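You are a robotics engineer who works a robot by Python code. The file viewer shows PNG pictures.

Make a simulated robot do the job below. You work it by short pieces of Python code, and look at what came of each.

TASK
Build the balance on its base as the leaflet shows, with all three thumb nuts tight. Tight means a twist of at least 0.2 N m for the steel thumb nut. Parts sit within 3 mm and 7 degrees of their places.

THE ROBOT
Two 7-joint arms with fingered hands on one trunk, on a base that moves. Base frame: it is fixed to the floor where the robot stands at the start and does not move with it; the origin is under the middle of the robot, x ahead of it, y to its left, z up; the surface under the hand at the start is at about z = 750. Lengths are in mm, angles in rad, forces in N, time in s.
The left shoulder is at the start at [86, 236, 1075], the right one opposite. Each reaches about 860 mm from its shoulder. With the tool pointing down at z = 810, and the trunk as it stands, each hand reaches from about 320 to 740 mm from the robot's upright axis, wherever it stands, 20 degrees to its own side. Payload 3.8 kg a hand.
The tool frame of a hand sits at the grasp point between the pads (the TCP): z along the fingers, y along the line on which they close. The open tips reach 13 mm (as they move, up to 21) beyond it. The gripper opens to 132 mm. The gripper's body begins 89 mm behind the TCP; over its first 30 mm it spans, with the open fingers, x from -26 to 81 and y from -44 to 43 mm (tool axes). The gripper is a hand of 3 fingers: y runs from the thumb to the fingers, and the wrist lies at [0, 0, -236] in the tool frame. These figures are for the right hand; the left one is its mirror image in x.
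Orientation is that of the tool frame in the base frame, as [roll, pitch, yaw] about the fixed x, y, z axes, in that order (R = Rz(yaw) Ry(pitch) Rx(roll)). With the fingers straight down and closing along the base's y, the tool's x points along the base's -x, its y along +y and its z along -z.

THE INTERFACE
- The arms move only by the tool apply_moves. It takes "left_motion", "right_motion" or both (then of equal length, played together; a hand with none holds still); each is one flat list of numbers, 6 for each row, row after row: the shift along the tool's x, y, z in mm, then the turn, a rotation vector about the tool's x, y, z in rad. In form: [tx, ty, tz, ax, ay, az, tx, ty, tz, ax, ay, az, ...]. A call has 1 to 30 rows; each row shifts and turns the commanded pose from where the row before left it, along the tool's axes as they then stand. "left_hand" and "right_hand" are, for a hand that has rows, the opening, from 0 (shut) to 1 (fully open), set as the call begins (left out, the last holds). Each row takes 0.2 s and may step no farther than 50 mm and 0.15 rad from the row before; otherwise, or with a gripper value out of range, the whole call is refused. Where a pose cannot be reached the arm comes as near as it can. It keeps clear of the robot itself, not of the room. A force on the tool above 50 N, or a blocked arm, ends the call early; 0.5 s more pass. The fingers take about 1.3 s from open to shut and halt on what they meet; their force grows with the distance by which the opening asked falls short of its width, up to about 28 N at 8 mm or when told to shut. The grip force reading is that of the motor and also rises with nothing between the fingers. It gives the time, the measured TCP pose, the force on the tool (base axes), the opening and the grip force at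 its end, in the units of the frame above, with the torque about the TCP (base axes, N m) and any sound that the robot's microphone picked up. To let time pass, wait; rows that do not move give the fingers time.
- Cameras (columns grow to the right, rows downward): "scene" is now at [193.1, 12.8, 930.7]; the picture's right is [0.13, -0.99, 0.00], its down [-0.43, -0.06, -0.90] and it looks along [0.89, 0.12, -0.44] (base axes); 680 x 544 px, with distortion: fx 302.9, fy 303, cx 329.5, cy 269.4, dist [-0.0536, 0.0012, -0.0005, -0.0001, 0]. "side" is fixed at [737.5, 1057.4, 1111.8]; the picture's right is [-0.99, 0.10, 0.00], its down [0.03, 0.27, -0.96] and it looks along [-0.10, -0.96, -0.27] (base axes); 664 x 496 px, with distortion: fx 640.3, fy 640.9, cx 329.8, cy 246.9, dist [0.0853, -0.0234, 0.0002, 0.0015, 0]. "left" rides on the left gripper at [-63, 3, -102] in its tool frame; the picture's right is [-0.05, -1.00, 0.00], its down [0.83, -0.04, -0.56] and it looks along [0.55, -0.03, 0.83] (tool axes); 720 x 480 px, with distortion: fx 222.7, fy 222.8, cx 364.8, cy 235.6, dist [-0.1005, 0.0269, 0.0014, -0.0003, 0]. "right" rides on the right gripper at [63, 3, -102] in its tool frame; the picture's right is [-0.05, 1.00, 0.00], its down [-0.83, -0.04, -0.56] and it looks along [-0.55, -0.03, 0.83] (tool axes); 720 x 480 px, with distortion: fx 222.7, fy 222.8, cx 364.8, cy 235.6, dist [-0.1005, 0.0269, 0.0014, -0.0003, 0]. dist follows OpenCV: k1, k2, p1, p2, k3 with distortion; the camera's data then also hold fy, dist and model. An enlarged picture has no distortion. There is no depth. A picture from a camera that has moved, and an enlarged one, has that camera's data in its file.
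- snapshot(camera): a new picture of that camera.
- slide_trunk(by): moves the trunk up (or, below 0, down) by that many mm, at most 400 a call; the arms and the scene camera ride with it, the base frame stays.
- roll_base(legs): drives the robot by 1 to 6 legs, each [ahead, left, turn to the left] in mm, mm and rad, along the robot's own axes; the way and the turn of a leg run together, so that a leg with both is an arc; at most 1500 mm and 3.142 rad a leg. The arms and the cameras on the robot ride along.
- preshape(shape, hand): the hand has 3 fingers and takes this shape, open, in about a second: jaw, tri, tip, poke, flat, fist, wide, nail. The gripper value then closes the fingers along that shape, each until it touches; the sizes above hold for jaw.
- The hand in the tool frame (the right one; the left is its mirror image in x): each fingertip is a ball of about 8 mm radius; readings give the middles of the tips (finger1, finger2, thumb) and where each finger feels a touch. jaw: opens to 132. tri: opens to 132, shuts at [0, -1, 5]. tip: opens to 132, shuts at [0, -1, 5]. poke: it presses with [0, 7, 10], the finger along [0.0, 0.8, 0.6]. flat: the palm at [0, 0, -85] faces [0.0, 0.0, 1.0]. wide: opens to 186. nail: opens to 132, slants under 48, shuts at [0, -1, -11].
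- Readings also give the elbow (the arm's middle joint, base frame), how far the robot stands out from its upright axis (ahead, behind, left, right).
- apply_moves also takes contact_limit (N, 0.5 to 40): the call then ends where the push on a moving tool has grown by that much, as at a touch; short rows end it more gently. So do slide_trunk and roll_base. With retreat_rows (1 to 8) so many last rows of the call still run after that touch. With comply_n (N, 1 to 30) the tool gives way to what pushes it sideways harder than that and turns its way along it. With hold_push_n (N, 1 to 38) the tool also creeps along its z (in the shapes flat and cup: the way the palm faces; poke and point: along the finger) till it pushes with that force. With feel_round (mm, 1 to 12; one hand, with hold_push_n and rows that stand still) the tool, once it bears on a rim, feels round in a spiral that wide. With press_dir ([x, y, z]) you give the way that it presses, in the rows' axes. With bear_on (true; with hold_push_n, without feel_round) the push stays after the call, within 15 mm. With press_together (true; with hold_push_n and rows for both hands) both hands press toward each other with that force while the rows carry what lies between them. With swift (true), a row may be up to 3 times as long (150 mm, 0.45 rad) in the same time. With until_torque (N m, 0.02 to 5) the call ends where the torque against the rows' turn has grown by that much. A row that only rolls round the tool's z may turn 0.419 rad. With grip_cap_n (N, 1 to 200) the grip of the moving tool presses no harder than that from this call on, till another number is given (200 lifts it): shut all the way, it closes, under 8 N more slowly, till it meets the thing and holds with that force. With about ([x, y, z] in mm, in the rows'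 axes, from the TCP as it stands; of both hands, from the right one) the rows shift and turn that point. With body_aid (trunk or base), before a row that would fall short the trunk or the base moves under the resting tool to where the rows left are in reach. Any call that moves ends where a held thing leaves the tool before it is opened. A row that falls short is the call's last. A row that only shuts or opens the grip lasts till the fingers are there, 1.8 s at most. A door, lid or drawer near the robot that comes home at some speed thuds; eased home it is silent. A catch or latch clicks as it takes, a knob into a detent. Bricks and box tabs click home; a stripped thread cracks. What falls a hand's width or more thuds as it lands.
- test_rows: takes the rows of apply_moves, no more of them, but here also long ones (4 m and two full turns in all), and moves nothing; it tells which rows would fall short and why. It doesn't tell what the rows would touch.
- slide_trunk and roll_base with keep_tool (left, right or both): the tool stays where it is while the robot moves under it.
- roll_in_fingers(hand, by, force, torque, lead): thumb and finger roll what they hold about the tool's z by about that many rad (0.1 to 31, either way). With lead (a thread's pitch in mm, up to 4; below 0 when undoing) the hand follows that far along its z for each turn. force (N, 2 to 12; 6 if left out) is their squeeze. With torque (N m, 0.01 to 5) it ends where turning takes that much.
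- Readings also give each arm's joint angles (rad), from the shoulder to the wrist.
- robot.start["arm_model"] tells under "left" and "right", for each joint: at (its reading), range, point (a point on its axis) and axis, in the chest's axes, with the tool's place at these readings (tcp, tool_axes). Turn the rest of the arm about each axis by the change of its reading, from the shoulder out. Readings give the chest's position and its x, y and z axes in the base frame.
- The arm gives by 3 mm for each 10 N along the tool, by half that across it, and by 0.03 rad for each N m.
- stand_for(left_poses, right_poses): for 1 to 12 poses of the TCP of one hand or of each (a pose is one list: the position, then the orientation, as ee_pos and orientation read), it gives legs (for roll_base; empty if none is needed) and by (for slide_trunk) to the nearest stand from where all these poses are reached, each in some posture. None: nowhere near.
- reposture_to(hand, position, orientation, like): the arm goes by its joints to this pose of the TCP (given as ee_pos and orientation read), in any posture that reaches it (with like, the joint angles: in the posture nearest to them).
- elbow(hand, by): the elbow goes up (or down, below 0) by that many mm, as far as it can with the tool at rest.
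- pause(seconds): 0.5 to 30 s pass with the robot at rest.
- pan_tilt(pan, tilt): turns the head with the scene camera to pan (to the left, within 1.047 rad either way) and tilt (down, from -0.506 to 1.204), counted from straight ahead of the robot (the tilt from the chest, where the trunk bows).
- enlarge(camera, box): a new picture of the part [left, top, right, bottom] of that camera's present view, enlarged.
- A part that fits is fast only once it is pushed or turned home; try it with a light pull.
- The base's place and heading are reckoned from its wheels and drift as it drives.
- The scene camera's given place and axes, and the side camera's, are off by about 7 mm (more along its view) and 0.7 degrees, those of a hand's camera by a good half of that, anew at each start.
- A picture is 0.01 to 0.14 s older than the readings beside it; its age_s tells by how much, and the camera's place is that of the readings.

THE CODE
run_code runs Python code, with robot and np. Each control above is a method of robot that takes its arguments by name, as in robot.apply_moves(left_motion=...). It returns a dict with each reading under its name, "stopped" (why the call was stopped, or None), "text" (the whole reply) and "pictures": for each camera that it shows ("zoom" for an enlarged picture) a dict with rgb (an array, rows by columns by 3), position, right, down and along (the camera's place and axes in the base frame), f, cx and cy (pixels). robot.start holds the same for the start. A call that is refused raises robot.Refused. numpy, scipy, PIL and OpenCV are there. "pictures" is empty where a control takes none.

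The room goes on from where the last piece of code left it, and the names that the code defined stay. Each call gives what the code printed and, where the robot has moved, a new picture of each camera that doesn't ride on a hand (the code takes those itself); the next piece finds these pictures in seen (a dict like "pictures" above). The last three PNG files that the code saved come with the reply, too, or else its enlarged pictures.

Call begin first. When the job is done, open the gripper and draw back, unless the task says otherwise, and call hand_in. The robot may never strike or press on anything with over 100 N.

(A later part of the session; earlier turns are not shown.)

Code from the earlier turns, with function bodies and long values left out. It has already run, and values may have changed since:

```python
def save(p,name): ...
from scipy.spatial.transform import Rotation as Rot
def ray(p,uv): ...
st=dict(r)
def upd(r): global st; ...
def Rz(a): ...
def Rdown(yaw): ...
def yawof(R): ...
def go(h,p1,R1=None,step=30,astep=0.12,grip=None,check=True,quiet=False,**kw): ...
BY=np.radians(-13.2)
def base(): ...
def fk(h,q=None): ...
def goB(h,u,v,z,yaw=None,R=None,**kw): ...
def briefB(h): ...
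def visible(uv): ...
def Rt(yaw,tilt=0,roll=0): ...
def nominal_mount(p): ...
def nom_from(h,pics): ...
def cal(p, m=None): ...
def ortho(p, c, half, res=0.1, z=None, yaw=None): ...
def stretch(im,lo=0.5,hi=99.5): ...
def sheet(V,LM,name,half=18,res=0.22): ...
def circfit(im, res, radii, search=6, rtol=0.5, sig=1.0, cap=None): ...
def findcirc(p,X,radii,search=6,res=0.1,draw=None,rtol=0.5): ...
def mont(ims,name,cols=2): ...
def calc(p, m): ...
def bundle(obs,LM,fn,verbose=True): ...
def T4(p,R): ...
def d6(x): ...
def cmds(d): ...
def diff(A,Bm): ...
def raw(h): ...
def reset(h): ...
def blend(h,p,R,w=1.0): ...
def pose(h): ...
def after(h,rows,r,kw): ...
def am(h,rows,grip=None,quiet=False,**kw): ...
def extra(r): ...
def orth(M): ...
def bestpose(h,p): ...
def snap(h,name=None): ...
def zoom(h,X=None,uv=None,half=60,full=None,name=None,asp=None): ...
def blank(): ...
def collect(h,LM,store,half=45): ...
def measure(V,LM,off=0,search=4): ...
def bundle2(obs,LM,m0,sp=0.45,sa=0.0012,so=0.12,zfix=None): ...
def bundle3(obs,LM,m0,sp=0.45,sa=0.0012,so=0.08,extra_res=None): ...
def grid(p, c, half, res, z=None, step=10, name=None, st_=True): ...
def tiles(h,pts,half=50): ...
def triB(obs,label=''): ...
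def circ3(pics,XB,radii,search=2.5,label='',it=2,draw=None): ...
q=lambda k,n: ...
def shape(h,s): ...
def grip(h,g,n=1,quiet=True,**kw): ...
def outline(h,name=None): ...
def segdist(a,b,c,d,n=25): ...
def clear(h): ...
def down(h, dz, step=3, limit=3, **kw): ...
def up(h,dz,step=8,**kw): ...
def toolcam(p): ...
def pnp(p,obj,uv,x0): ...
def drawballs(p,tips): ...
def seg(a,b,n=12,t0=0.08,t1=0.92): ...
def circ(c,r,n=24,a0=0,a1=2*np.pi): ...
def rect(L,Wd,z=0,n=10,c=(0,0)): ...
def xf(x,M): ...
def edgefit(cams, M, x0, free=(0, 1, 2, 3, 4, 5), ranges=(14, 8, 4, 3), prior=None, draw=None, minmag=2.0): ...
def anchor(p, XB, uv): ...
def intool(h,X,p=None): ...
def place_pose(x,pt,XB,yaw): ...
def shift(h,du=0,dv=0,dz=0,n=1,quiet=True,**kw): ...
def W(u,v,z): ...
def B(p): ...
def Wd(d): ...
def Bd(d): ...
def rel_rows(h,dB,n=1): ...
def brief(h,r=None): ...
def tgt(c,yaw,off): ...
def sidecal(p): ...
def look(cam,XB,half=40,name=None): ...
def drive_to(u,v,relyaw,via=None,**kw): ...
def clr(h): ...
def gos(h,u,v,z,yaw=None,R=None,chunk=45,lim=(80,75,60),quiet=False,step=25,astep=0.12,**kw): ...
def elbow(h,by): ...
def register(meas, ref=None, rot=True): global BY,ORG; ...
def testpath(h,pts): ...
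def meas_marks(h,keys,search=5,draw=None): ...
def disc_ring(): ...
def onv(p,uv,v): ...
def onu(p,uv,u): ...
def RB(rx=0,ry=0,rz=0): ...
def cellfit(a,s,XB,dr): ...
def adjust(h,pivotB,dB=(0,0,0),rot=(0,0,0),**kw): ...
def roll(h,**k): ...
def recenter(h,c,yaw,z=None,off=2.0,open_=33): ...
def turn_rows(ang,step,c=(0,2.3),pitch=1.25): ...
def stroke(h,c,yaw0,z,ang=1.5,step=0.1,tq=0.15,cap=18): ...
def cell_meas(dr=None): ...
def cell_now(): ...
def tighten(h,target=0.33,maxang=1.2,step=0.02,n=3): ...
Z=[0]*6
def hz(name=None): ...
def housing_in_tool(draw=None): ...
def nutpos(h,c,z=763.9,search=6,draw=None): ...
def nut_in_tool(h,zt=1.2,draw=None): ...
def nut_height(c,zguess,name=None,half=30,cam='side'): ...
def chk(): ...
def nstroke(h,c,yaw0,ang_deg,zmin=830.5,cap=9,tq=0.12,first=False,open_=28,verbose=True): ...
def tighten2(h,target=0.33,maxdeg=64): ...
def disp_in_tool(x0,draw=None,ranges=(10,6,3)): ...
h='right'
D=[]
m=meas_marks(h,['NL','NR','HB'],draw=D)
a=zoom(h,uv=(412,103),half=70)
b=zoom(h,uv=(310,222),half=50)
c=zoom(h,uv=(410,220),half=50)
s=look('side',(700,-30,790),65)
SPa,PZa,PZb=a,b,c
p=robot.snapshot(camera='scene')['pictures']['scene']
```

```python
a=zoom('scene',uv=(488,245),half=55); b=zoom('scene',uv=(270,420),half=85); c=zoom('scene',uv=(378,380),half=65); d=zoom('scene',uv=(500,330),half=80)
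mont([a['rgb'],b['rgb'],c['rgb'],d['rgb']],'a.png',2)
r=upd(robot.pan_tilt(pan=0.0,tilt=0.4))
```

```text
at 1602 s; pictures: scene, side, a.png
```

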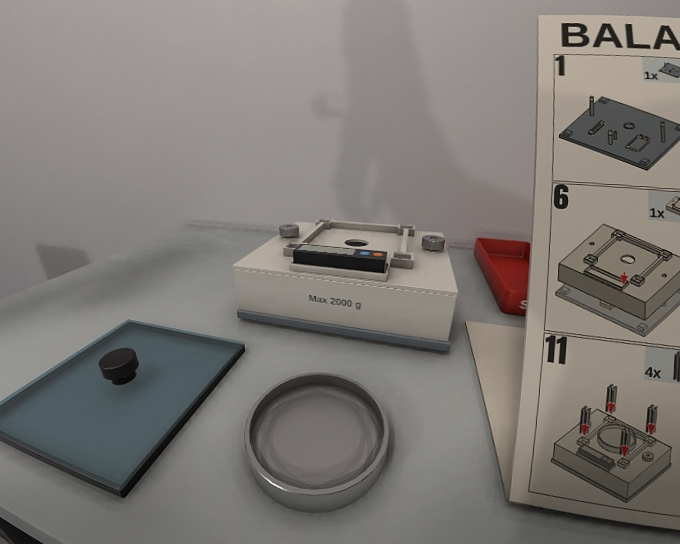

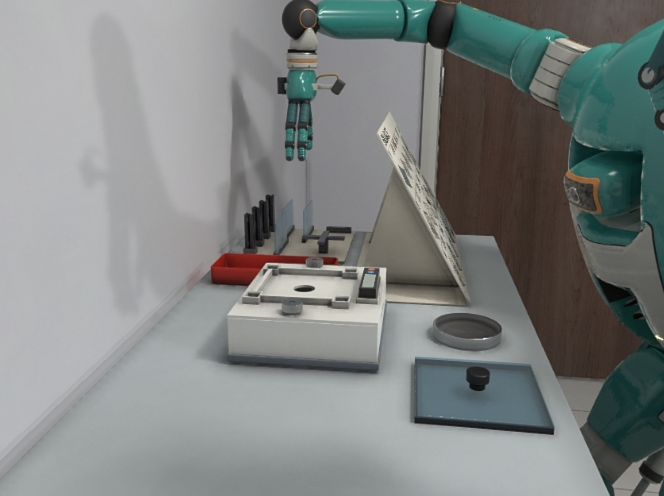

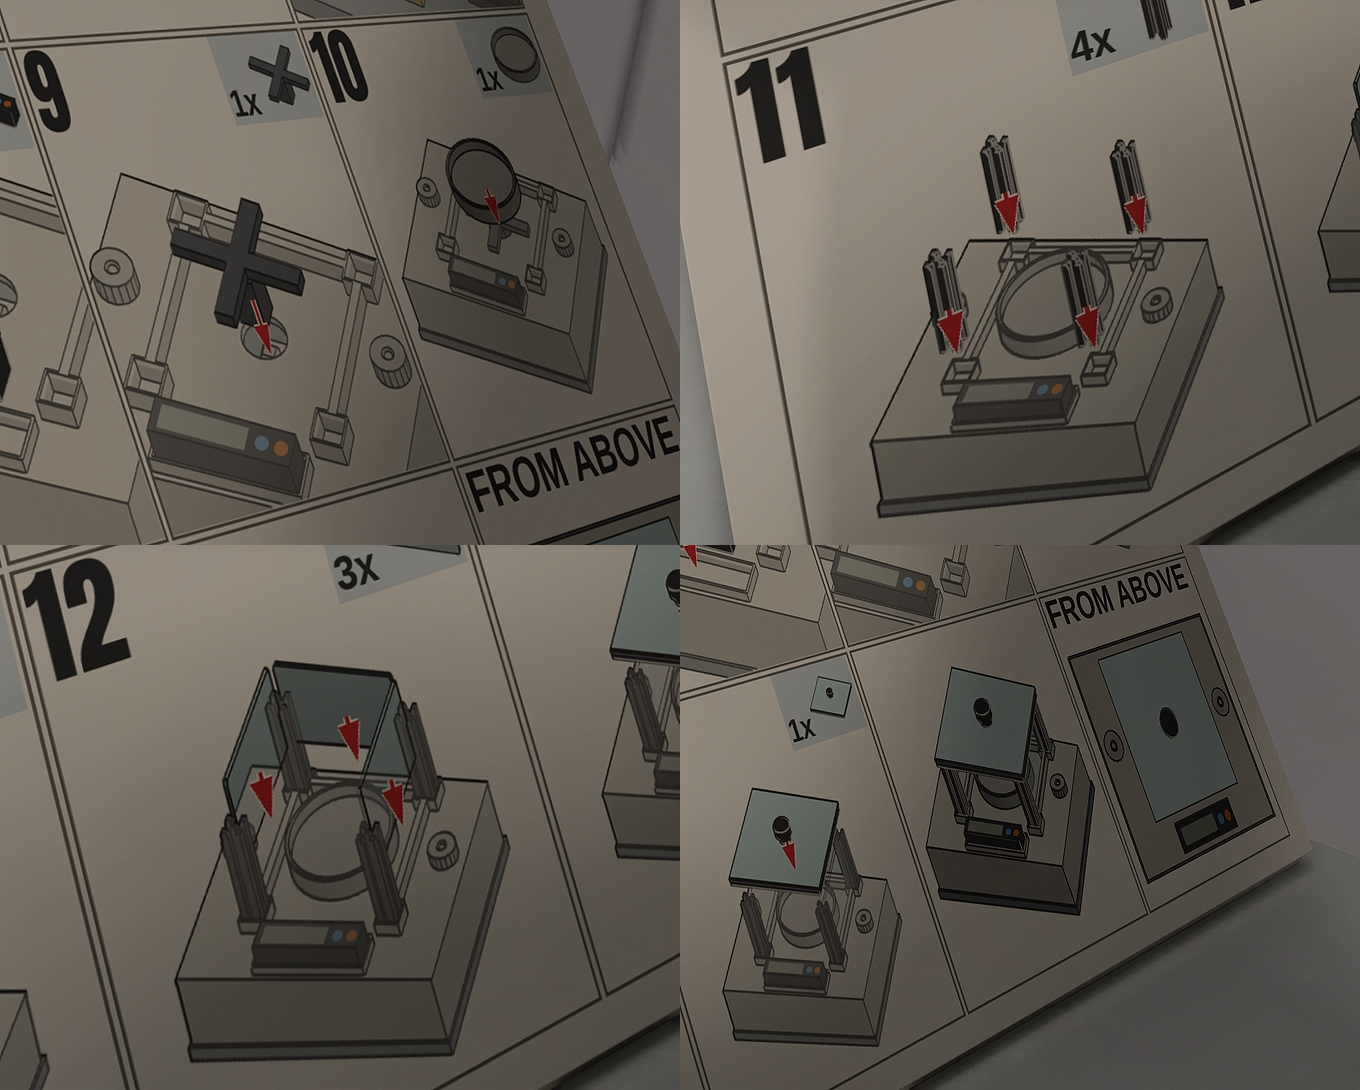

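```python
SS=s
def T2(p,uv,uv2,l=''): return triB([(p,uv),(SS,(uv2[0]-720,uv2[1]))],l)
T2(SPa,(534,273),(1156,303),'v+ far'); T2(SPa,(540,213),(1186,305),'v+ near')
T2(SPa,(395,16),(1294,281),'u- left'); T2(SPa,(363,449),(1079,275),'u+ left'); T2(SPa,(168,237),(1217,247),'v- near')
print('stem foot',onv(SS,(1162-720,360),-5),onv(SS,(1206-720,361),-5),'arm under',onv(SS,(1156-720,315),28))
# posts: near-left top corner (−u,+v)
T2(PZb,(1308-720,848-498),(826,163),'post1 -u+v'); T2(PZb,(1310-720,908-498),(781,161),'post1 +u+v')
T2(PZb,(952-720,863-498),(863,127),'post2 -u+v'); T2(PZb,(952-720,922-498),(821,126),'post2 +u+v')
T2(PZa,(603,868-498),(900,95),'post3 -u+v'); T2(PZa,(253,875-498),(931,67),'post4 -u+v')
print('pane3 top left', onv(SS,(935-720,211),38),onv(SS,(944-720,211),38))
g=grid(SPa,(644,-13,786),(50,50),0.15,name='a.png')
```

```text
v+ far [647.15  41.82 788.74] [0.89, 0.89]
v+ near [635.87  41.4  788.33] [1.02, 1.02]
u- left [600.03   6.16 789.54] [0.48, 0.48]
u+ left [682.46   5.76 788.47] [0.66, 0.66]
v- near [635.22 -40.99 789.34] [0.8, 0.8]
stem foot [652.699  -5.    752.822] [635.524  -5.    753.133] arm under [650.11   28.    780.245]
post1 -u+v [774.67  33.41 836.47] [1.15, 1.15]
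post1 +u+v [789.55  36.08 836.16] [0.81, 0.81]
post2 -u+v [774.16 -24.74 837.37] [0.97, 0.97]
post2 +u+v [789.3  -24.27 836.3 ] [0.86, 0.86]
post3 -u+v [773.15 -82.45 838.54] [1.82, 1.82]
post4 -u+v [ 772.55 -141.28  838.01] [1.25, 1.25]
pane3 top left [731.587  38.    819.981] [728.176  38.    820.102]
at 1602 s; pictures: a.png
```

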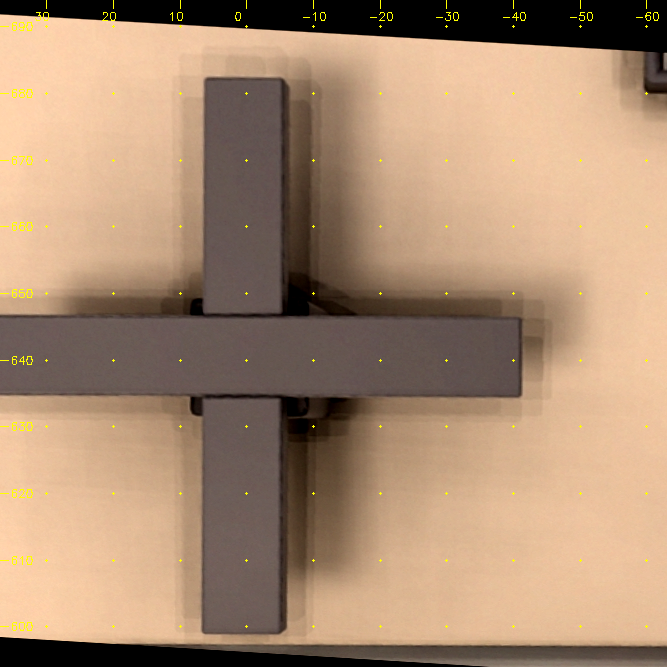

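```python
r=shape(h,'tip'); r=grip(h,48/132,n=2)
t=tgt((640.8,0.5),45,(0,-6))
testpath(h,[(t[0]+15,t[1],900,45),(t[0],t[1],860,45),(t[0],t[1],790,45)])
r=gos(h,t[0]+20,t[1],910,45)
r=elbow(h,60)
r=gos(h,t[0],t[1],860,45)
r=gos(h,t[0],t[1],820,45,chunk=20)
zz=zoom(h,X=W(640.8,0.5,788.5),half=110,name='a.png')
g=grid(zz,(641,0,788.5),(50,50),0.15,name='b.png')
```

```text
every row is in reach
right B=[656.6   4.8 910. ] raw=[657.    5.2 909.4] yaw=45.0 tilt=0.2 FB=[-0.3 -0.2  0.4] TB=[ 0.01 -0.02  0.01] w=47.2 gf=0.0
   min clearance [192. 144. 128.] now [192. 144. 128.] elbow [ 424. -181. 1179.]
leaflet top to axes: upper arm 241 forearm 166 hand 128; elbow [ 421. -156. 1237.]
right B=[636.5   4.8 860.1] raw=[636.1   5.1 861.6] yaw=45.0 tilt=0.3 FB=[0.3 0.6 0.3] TB=[-0.02 -0.01  0.03] w=47.2 gf=0.1
   min clearance [210. 118. 107.] now [210. 118. 107.] elbow [ 420. -176. 1199.]
right B=[636.5   4.6 820. ] raw=[636.1   3.1 819.4] yaw=45.0 tilt=0.3 FB=[-0.5  0.7 -0.2] TB=[-0.02  0.04  0.03] w=47.2 gf=0.1
   min clearance [185.  88. 107.] now [185.  88. 108.] elbow [ 433. -176. 1177.]
at 1613 s; pictures: scene, side, a.png, b.png
```

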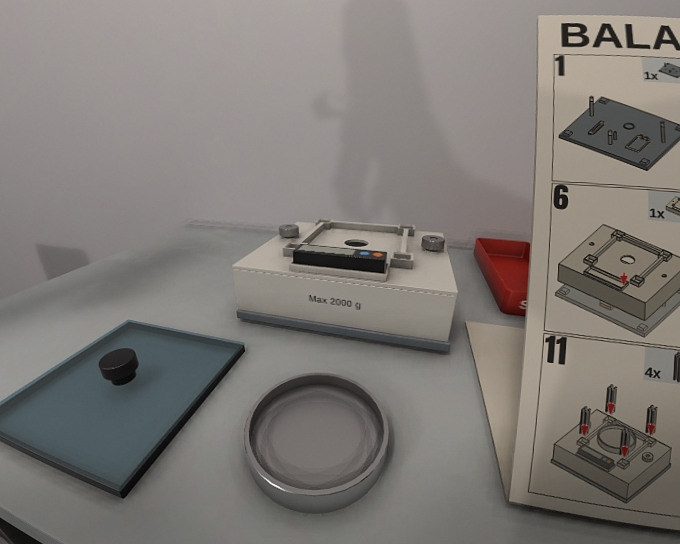

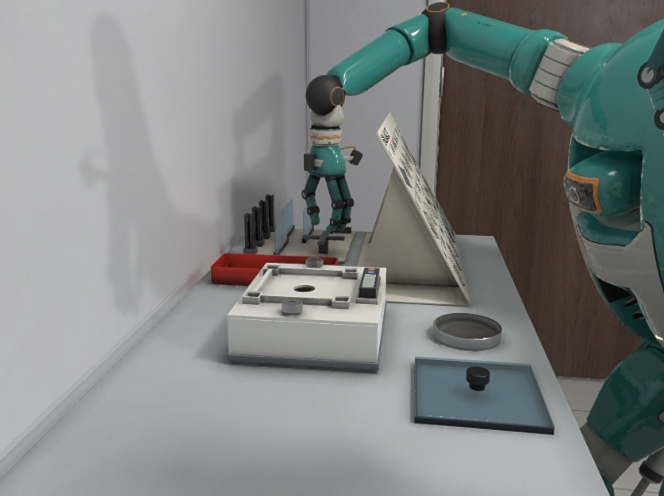

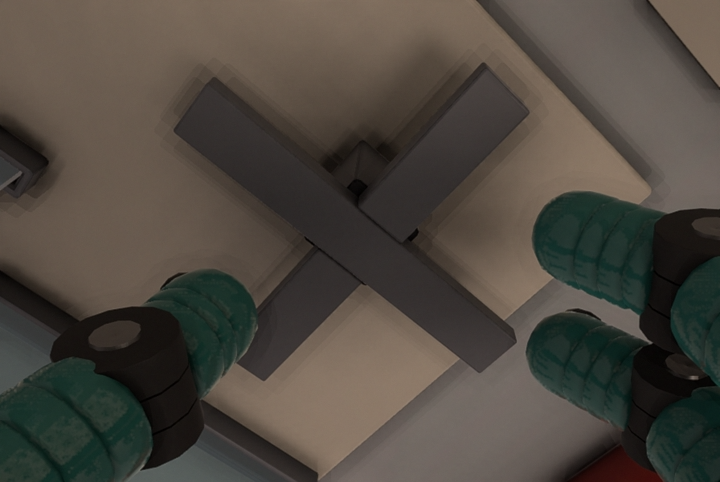

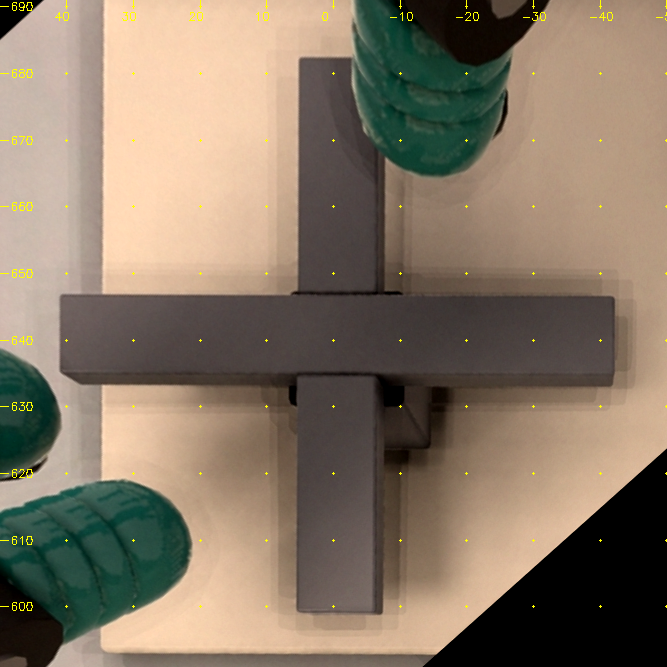

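```python
a_,w_=41.4,5.7
def cross_model():
    M=[]
    for k in range(4):
        R_=Rz(k*np.pi/2)
        for A_,B_,n in [((12,-w_,0),(a_,-w_,0),7),((12,w_,0),(a_,w_,0),7),((a_,-w_,0),(a_,w_,0),4)]:
            M.append(seg(R_@np.array(A_,float),R_@np.array(B_,float),n))
    return np.vstack(M)
XM=cross_model()
dr=[]
xs=edgefit([toolcam(zz)],XM,[0,-6,31.3,0,0,np.pi/4],free=(0,1,2,5),ranges=(10,6,3),draw=dr)
r=am(h,[[xs[0],xs[1]+6,0,0,0,xs[5]-np.pi/4]],quiet=True)
r=down(h,14,step=3,limit=3); print(clear(h))
zz=zoom(h,uv=(365,200),half=120)
xs=edgefit([toolcam(zz)],XM,[0,-6,xs[2]-14,0,0,np.pi/4],free=(0,1,2,5),ranges=(10,6,3),draw=dr)
s=look('side',(641,0,790),35)
mont([dr[0],dr[1],s['rgb']],'a.png',2)
```

```text
edgefit [ 0.55 -6.53 29.68] [ 0.    0.   45.34] med res 0.24 px n 70
right B=[636.6   3.8 805.9] raw=[637.    3.2 805.9] yaw=44.7 tilt=0.1 FB=[ 0.4 -0.4 -0.3] TB=[-0.01 -0.    0.01] w=47.2 gf=0.1
leaflet top to axes: upper arm 180 forearm 80 hand 109; elbow [ 436. -174. 1173.]
edgefit [ 0.24 -5.96 16.72] [ 0.    0.   44.97] med res 0.16 px n 72
at 1615 s; pictures: scene, side, a.png
```

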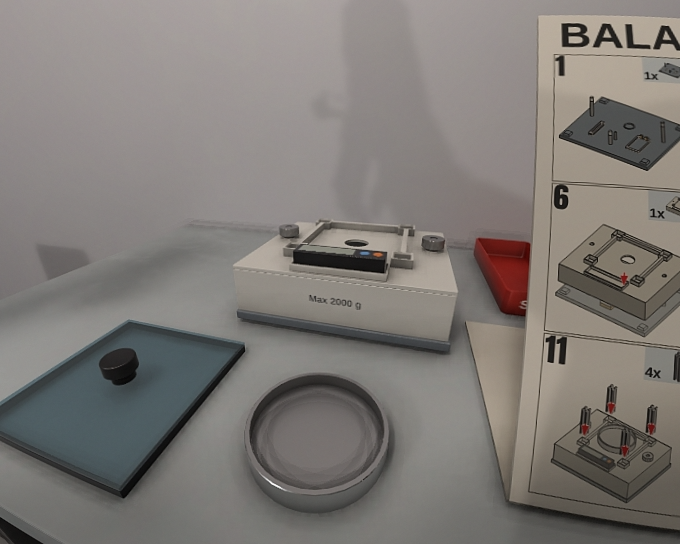

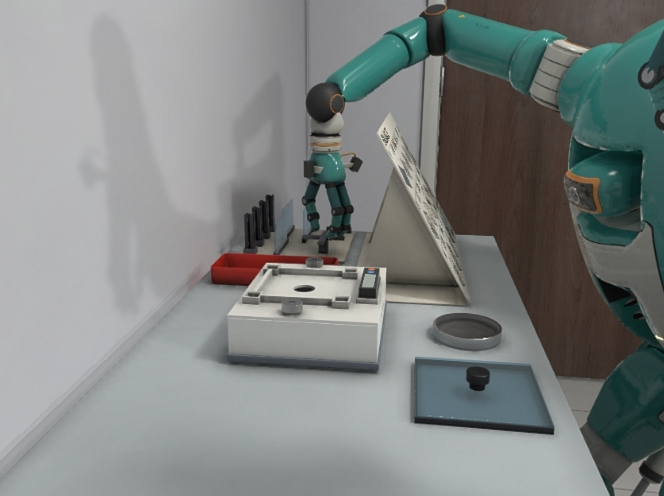

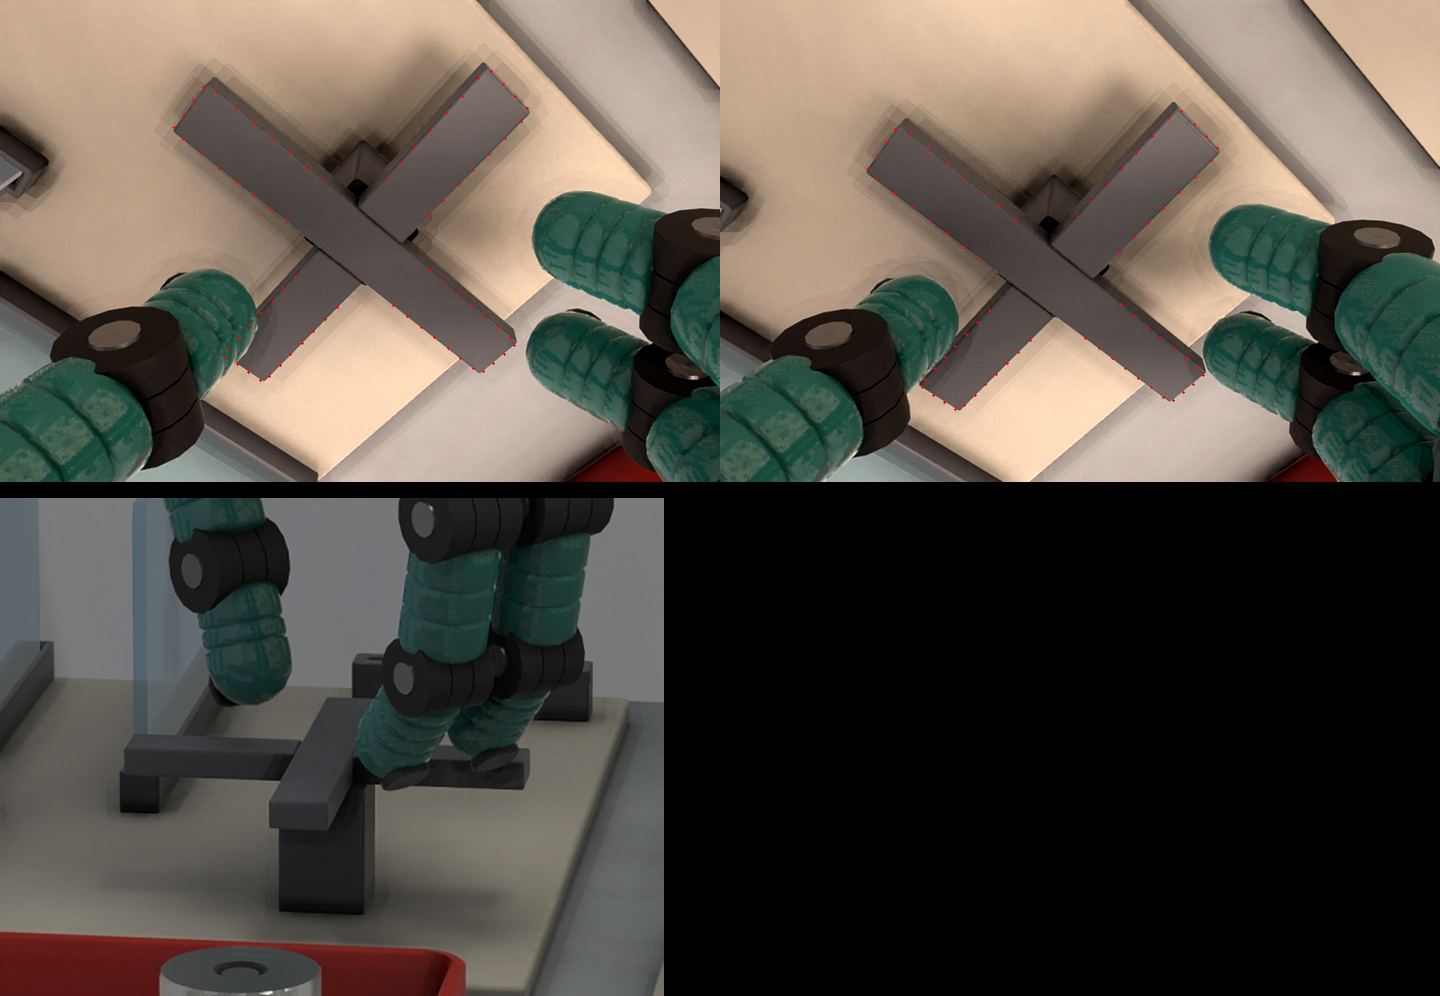

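```python
r=down(h,15.7,step=2,limit=3); print(clear(h))
r=grip(h,36/132,n=3,grip_cap_n=200); print(st['right_grip_width'],st['right_grip_force'],st['right_fingertips'],st.get('right_touch') if 'right_touch' in r['text'] else None)
r=grip(h,30.5/132,n=5); brief(h); print(st['right_fingertips'],st.get('right_touch'))
zz=zoom(h,uv=(365,200),half=130); dr=[]
xs=edgefit([toolcam(zz)],XM,[0,-6,1,0,0,np.pi/4],ranges=(10,6,3),draw=dr)
s=look('side',(641,0,780),35)
mont([dr[0],s['rgb']],'a.png',2)
```

```text
right B=[636.6   3.8 790.2] raw=[636.8   3.4 789.7] yaw=44.7 tilt=0.1 FB=[ 0.   0.4 -0.5] TB=[-0.02  0.01  0.02] w=47.2 gf=0.0
leaflet top to axes: upper arm 174 forearm 71 hand 109; elbow [ 441. -171. 1169.]
36.0 0.0 [[12.0, 25.6, 4.9], [-12.4, 25.5, 4.3], [0.0, -27.0, 4.3]] None
right B=[636.6   3.8 790.2] raw=[636.8   4.1 789.3] yaw=44.7 tilt=0.1 FB=[ 0.2 -0.1  1.5] TB=[-0.01  0.01 -0.02] w=31.8 gf=3.2
[[12.3, 23.8, 4.7], [-11.8, 24.6, 5.3], [0.0, -24.7, 3.6]] [[16.2, 19.1, 4.6], [-15.5, 19.0, 4.5], [-0.1, -18.1, 6.0]]
edgefit [ 0.11 -5.13  1.08] [ 0.32  0.32 45.28] med res 0.10 px n 71
at 1620 s; pictures: scene, side, a.png
```

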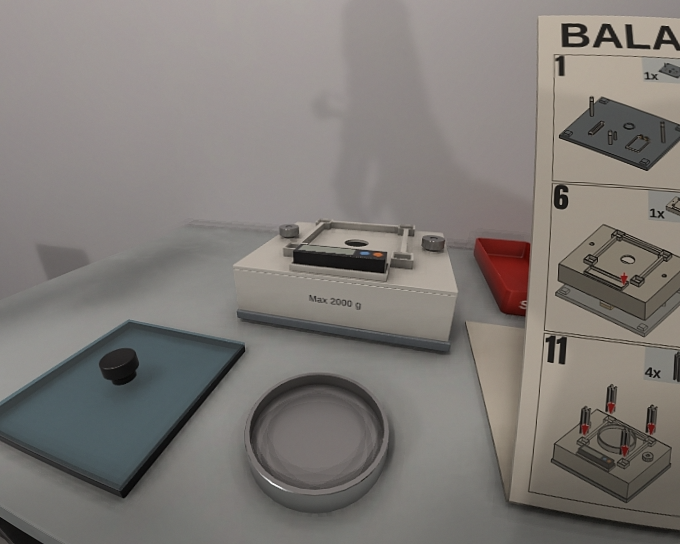

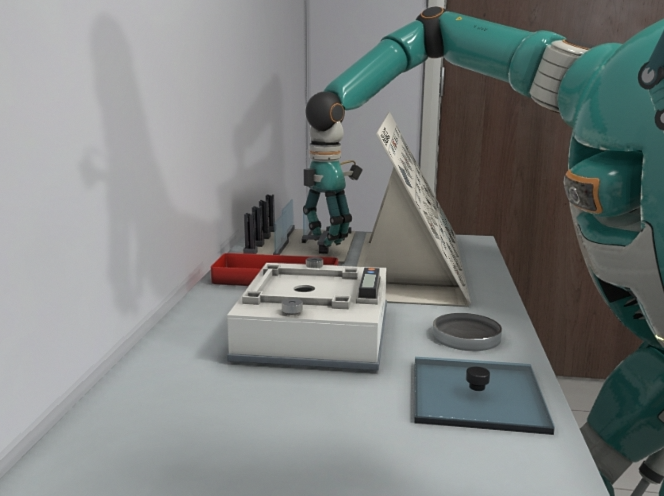

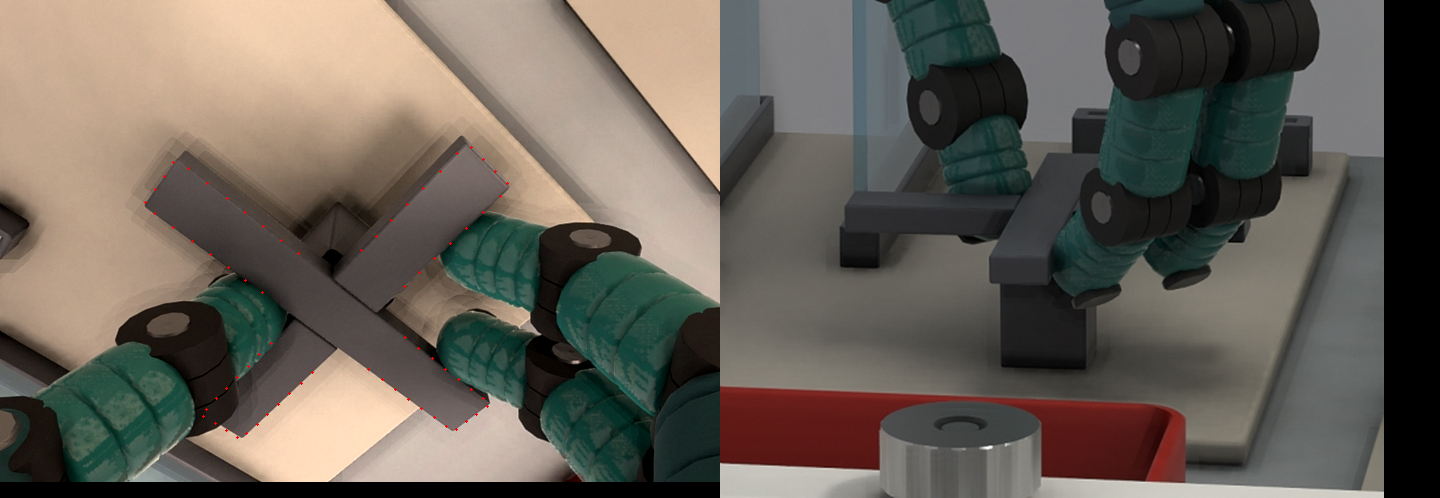

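```python
def spider_in_tool(x0,dr=None,ranges=(8,4,3)):
    zz=zoom(h,uv=(365,200),half=130)
    return edgefit([toolcam(zz)],XM,x0,ranges=ranges,draw=dr)
def chk(): print('  w',st[h+'_grip_width'],'gf',st[h+'_grip_force'],st.get(h+'_touch'),Bd(st[h+'_force']).round(1))
r=grip(h,27.3/132,n=5); chk()
r=up(h,5,step=1); dr=[]; xs=spider_in_tool(xs,dr)
for i in range(2):
    r=am(h,rel_rows(h,(0,0,3),1)+rel_rows(h,(0,0,-3),1)+[Z]*20,quiet=True); chk(); xs=spider_in_tool(xs,dr)
r=up(h,14,step=2); chk(); xs=spider_in_tool(xs,dr)
s=look('side',(641,0,785),35)
mont([dr[-1],s['rgb']],'a.png',2)
```

```text
w 30.7 gf 11.0 [[15.9, 17.7, 5.2], [-15.2, 18.0, 5.8], [-0.4, -17.7, 6.1]] [ 0.2 -1.8  1. ]
right B=[636.6   3.8 795.3] raw=[636.3   3.5 796.3] yaw=44.7 tilt=0.1 FB=[ 0.6 -1.6 -0.4] TB=[-0.01 -0.02  0.02] w=31.0 gf=12.3
   >> right_touch: [[16.3, 18.3, 5.5], [-15.7, 18.6, 4.5], [-0.4, -19.4, 5.8]]
edgefit [ 0.11 -5.71  1.21] [-0.81  0.59 45.21] med res 0.17 px n 65
  w 29.8 gf 8.5 [[15.3, 17.9, 5.3], [-15.8, 17.9, 4.9], [0.3, -18.6, 5.5]] [ 1.1 -1.6 -0.1]
edgefit [ 0.03 -5.69  1.57] [-0.67  0.44 45.19] med res 0.10 px n 69
  w 29.9 gf 8.7 [[14.8, 18.0, 4.5], [-16.2, 17.2, 5.5], [0.6, -18.9, 6.2]] [1.3 0.1 0. ]
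edgefit [ 0.06 -5.7   1.59] [-0.96  0.56 45.21] med res 0.08 px n 68
right B=[636.5   3.7 809.3] raw=[636.3   3.2 808.1] yaw=44.6 tilt=0.1 FB=[-0.5  0.9 -1. ] TB=[ 0.01  0.01 -0.06] w=29.9 gf=9.3
   >> right_touch: [[16.1, 17.6, 5.6], [-16.0, 18.4, 4.5], [-0.2, -19.2, 5.9]]
  w 29.9 gf 9.3 [[16.1, 17.6, 5.6], [-16.0, 18.4, 4.5], [-0.2, -19.2, 5.9]] [-0.5  0.9 -1. ]
edgefit [ 0.09 -5.73  1.64] [-1.29  1.11 45.16] med res 0.21 px n 67
at 1633 s; pictures: scene, side, a.png
```

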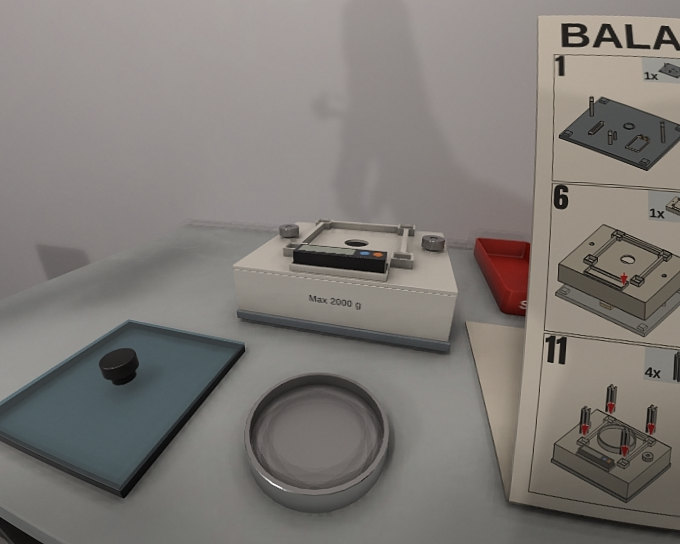

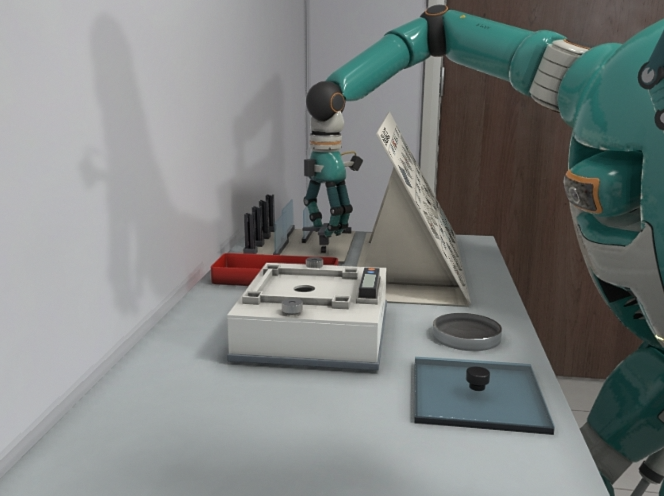

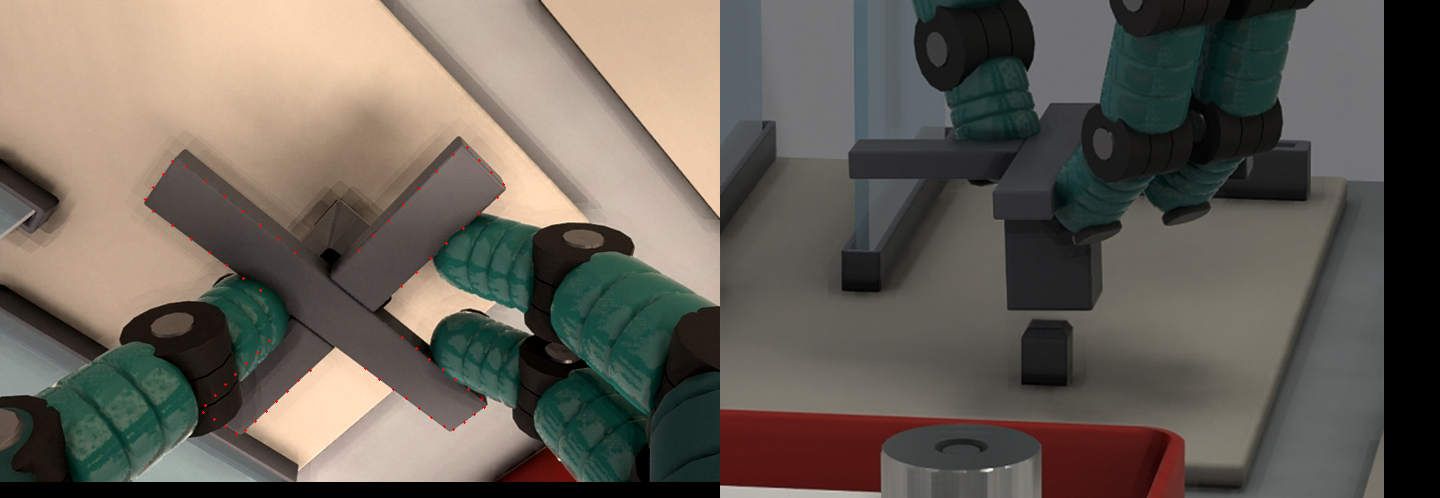

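```python
r=goB(h,650,20,882,45,step=8,quiet=True); chk(); xs=spider_in_tool(xs); print(clear(h))
r=gos(h,660,280,882,45,chunk=70,step=12); chk(); xs=spider_in_tool(xs)
PEG=np.array([616.1,375.7])
def sp_pose(xs,c,zb):
    # the stem's foot at (c, zb), the arms along u and v
    Rp=Rot.from_rotvec(xs[3:6]).as_matrix(); R=Rdown(BY+np.radians(0.2))@Rp.T
    return W(c[0],c[1],zb)-R@(xs[:3]+Rp@np.array([0,0,34.0])),R
p1,R1=sp_pose(xs,PEG,845); print(np.degrees(yawof(R1)-BY))
r=go(h,p1,R1,step=10,quiet=True); chk(); dr=[]; xs=spider_in_tool(xs,dr)
p1,R1=sp_pose(xs,PEG,819)
r=go(h,p1,R1,step=4); xs=spider_in_tool(xs,dr)
zz=zoom(h,uv=(360,170),half=50)
s=look('side',(616,375,825),36); s2=look('scene',(616,375,828),45)
mont([dr[-1],zz['rgb'],s['rgb'],s2['rgb']],'a.png',2)
```

```text
w 29.9 gf 8.6 [[15.4, 18.1, 5.6], [-15.6, 18.2, 4.6], [0.0, -19.4, 6.0]] [ 0.5 -0.5  0.1]
edgefit [-0.02 -5.78  1.67] [-1.79  1.85 44.75] med res 0.50 px n 69
leaflet top to axes: upper arm 196 forearm 133 hand 122; elbow [ 432. -173. 1189.]
right B=[660. 280. 882.] raw=[659.7 280.6 881.5] yaw=45.0 tilt=0.2 FB=[ 0.6 -0.3  0.6] TB=[ 0.01  0.01 -0.01] w=29.9 gf=8.8
   min clearance [173. 141. 124.] now [173. 154. 137.] elbow [ 527.   25. 1202.]
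  w 29.9 gf 8.8 [[15.8, 18.1, 4.5], [-15.8, 18.3, 5.1], [-0.1, -19.6, 6.8]] [ 0.6 -0.3  0.6]
edgefit [-0.03 -5.87  1.8 ] [-2.62  0.72 44.73] med res 0.35 px n 69
44.94407986404649
  w 29.9 gf 8.5 [[15.9, 18.1, 5.4], [-15.5, 18.2, 5.4], [-0.3, -19.2, 6.0]] [-0.4  0.  -0.7]
edgefit [ 0.24 -5.68  1.51] [-1.63 -0.55 45.32] med res 0.40 px n 69
right B=[612.3 379.9 854.4] raw=[612.8 379.8 855.1] yaw=45.5 tilt=1.7 FB=[ 0.9 -0.4  0.1] TB=[ 0.01  0.   -0.01] w=28.9 gf=6.6
   >> right_touch: [[15.4, 17.6, 5.5], [-16.4, 19.1, 5.2], [0.1, -18.6, 6.3]]
edgefit [ 0.18 -5.7   1.85] [-1.32  1.44 44.95] med res 0.48 px n 69
at 1647 s; pictures: scene, side, a.png
```

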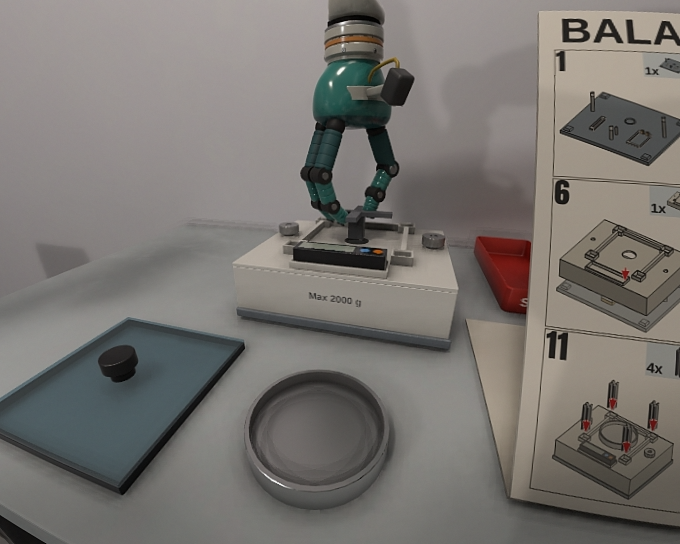

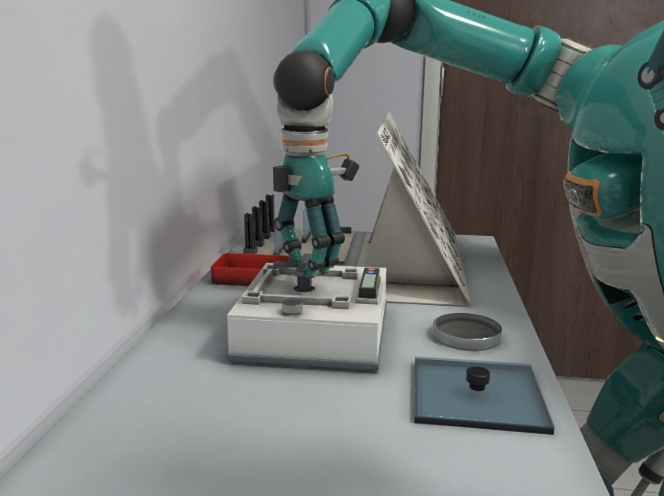

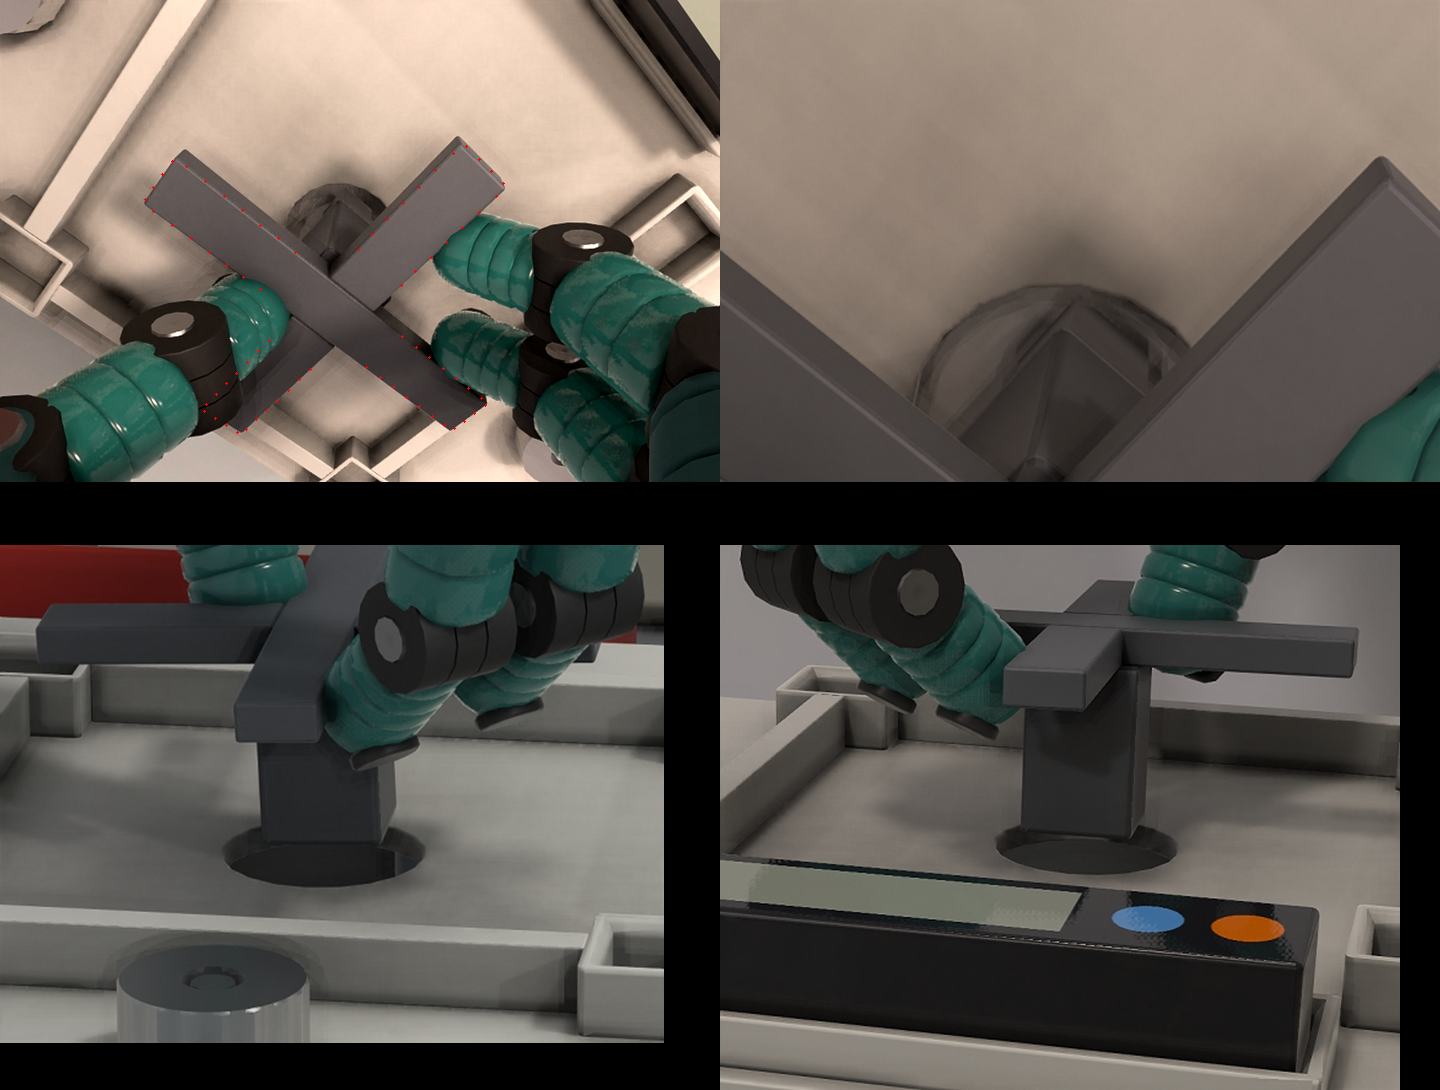

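```python
print('u arm under',onv(s,(38,662-545),381.4),onv(s,(255,663-545),381.4),onv(s,(596,660-545),381.4))
print('stem left edge',onv(s,(258,745-545),384.2),onv(s,(261,840-545),384.2),'right',onv(s,(379,780-545),384.2),onv(s,(380,843-545),384.2))
def onu_raw(p,uv,u):
    d=Bd(ray(p,uv)[0]); o=B(p['position']); return o+d*(u-o[0])/d[0]
print('v arm top',onu_raw(s2,(1353-720,630-545),610.4),onu_raw(s2,(1125-720,628-545),610.4),'back rib top',onu_raw(s2,(1395-720,717-545),671.5),onu_raw(s2,(1150-720,704-545),671.5))
print('stem',onu_raw(s2,(1137-720,672-545),607.6),onu_raw(s2,(1133-720,836-545),607.6))
pr,Rr=raw(h); print('tool z in bench',Bd(Rr[:,2]))
```

```text
u arm under [658.734 381.4   845.904] [626.139 381.4   847.206] [575.572 381.4   849.927]
stem left edge [625.315 384.2   835.453] [625.024 384.2   820.646] right [607.299 384.2   830.865] [607.198 384.2   821.05 ]
v arm top [610.4   330.482 862.271] [610.4   364.525 860.634] back rib top [671.5   325.737 834.331] [671.5   369.205 833.804]
stem [607.6   361.959 854.652] [607.6   361.446 828.749]
tool z in bench [ 0.001 -0.029 -1.   ]
at 1647 s; pictures: none, as the robot has not moved
```

```python
r=adjust(h,(616.2,375.9,821),(0,-0.3,0),(2.0,-2.7,0),quiet=True)
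r=down(h,4,step=1,limit=3); chk()
s=look('side',(616,375,825),36); s2=look('scene',(616,375,828),45)
mont([s['rgb'],s2['rgb']],'a.png',2)
```

```text
right B=[610.6 378.4 850.4] raw=[610.1 377.8 851. ] yaw=45.5 tilt=2.9 FB=[-0.9 -0.1 -0.3] TB=[-0.03 -0.02  0.02] w=28.9 gf=6.3
   >> right_touch: [[15.9, 17.9, 4.7], [-16.0, 17.6, 6.1], [0.2, -18.1, 6.5]]
  w 28.9 gf 6.3 [[15.9, 17.9, 4.7], [-16.0, 17.6, 6.1], [0.2, -18.1, 6.5]] [-0.9 -0.1 -0.3]
at 1649 s; pictures: scene, side, a.png
```

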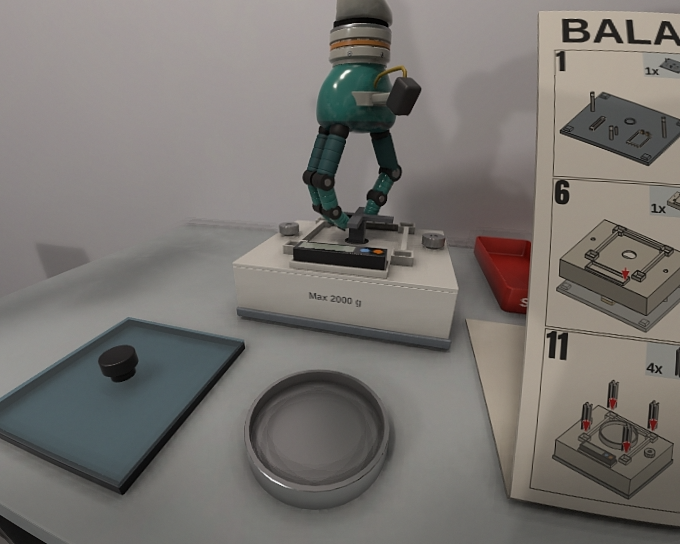

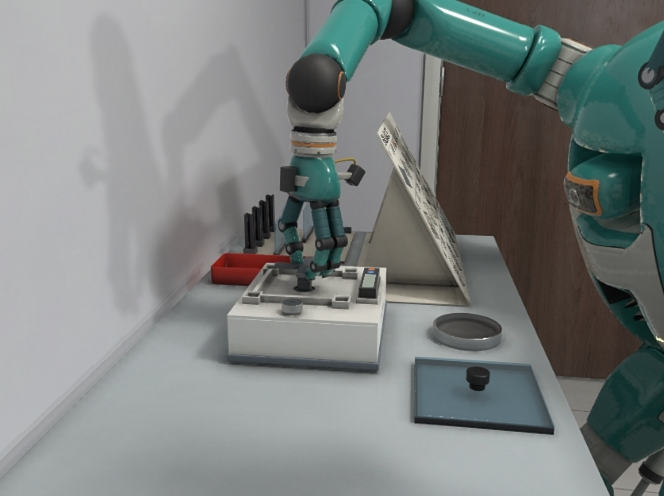

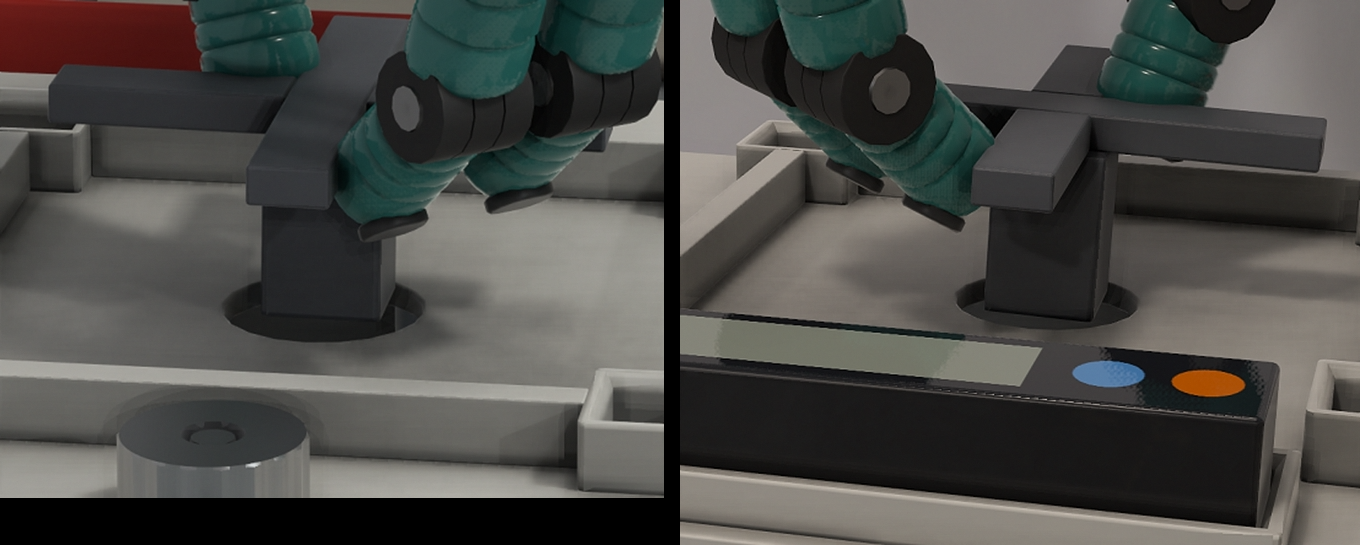

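```python
r=down(h,24,step=1,limit=3); chk()
s=look('side',(616,375,825),36); s2=look('scene',(616,375,828),45)
mont([s['rgb'],s2['rgb']],'a.png',2)
```

```text
right B=[611.9 379.7 831.4] raw=[611.9 379.7 831.4] yaw=45.6 tilt=2.9 FB=[-0.1 -0.2  1.1] TB=[0.01 0.02 0.01] w=28.9 gf=6.2 STOP
   >> right_touch: [[15.4, 19.0, 7.8], [-16.2, 18.7, 6.5], [0.0, -18.3, 5.8]] | stopped in row 22 (right hand): the force on the tool changed by as much as was asked; the commanded pose now lies on the row's line, as far along as the tool got
  w 28.9 gf 6.2 [[15.4, 19.0, 7.8], [-16.2, 18.7, 6.5], [0.0, -18.3, 5.8]] [-0.1 -0.2  1.1]
at 1654 s; pictures: scene, side, a.png
```

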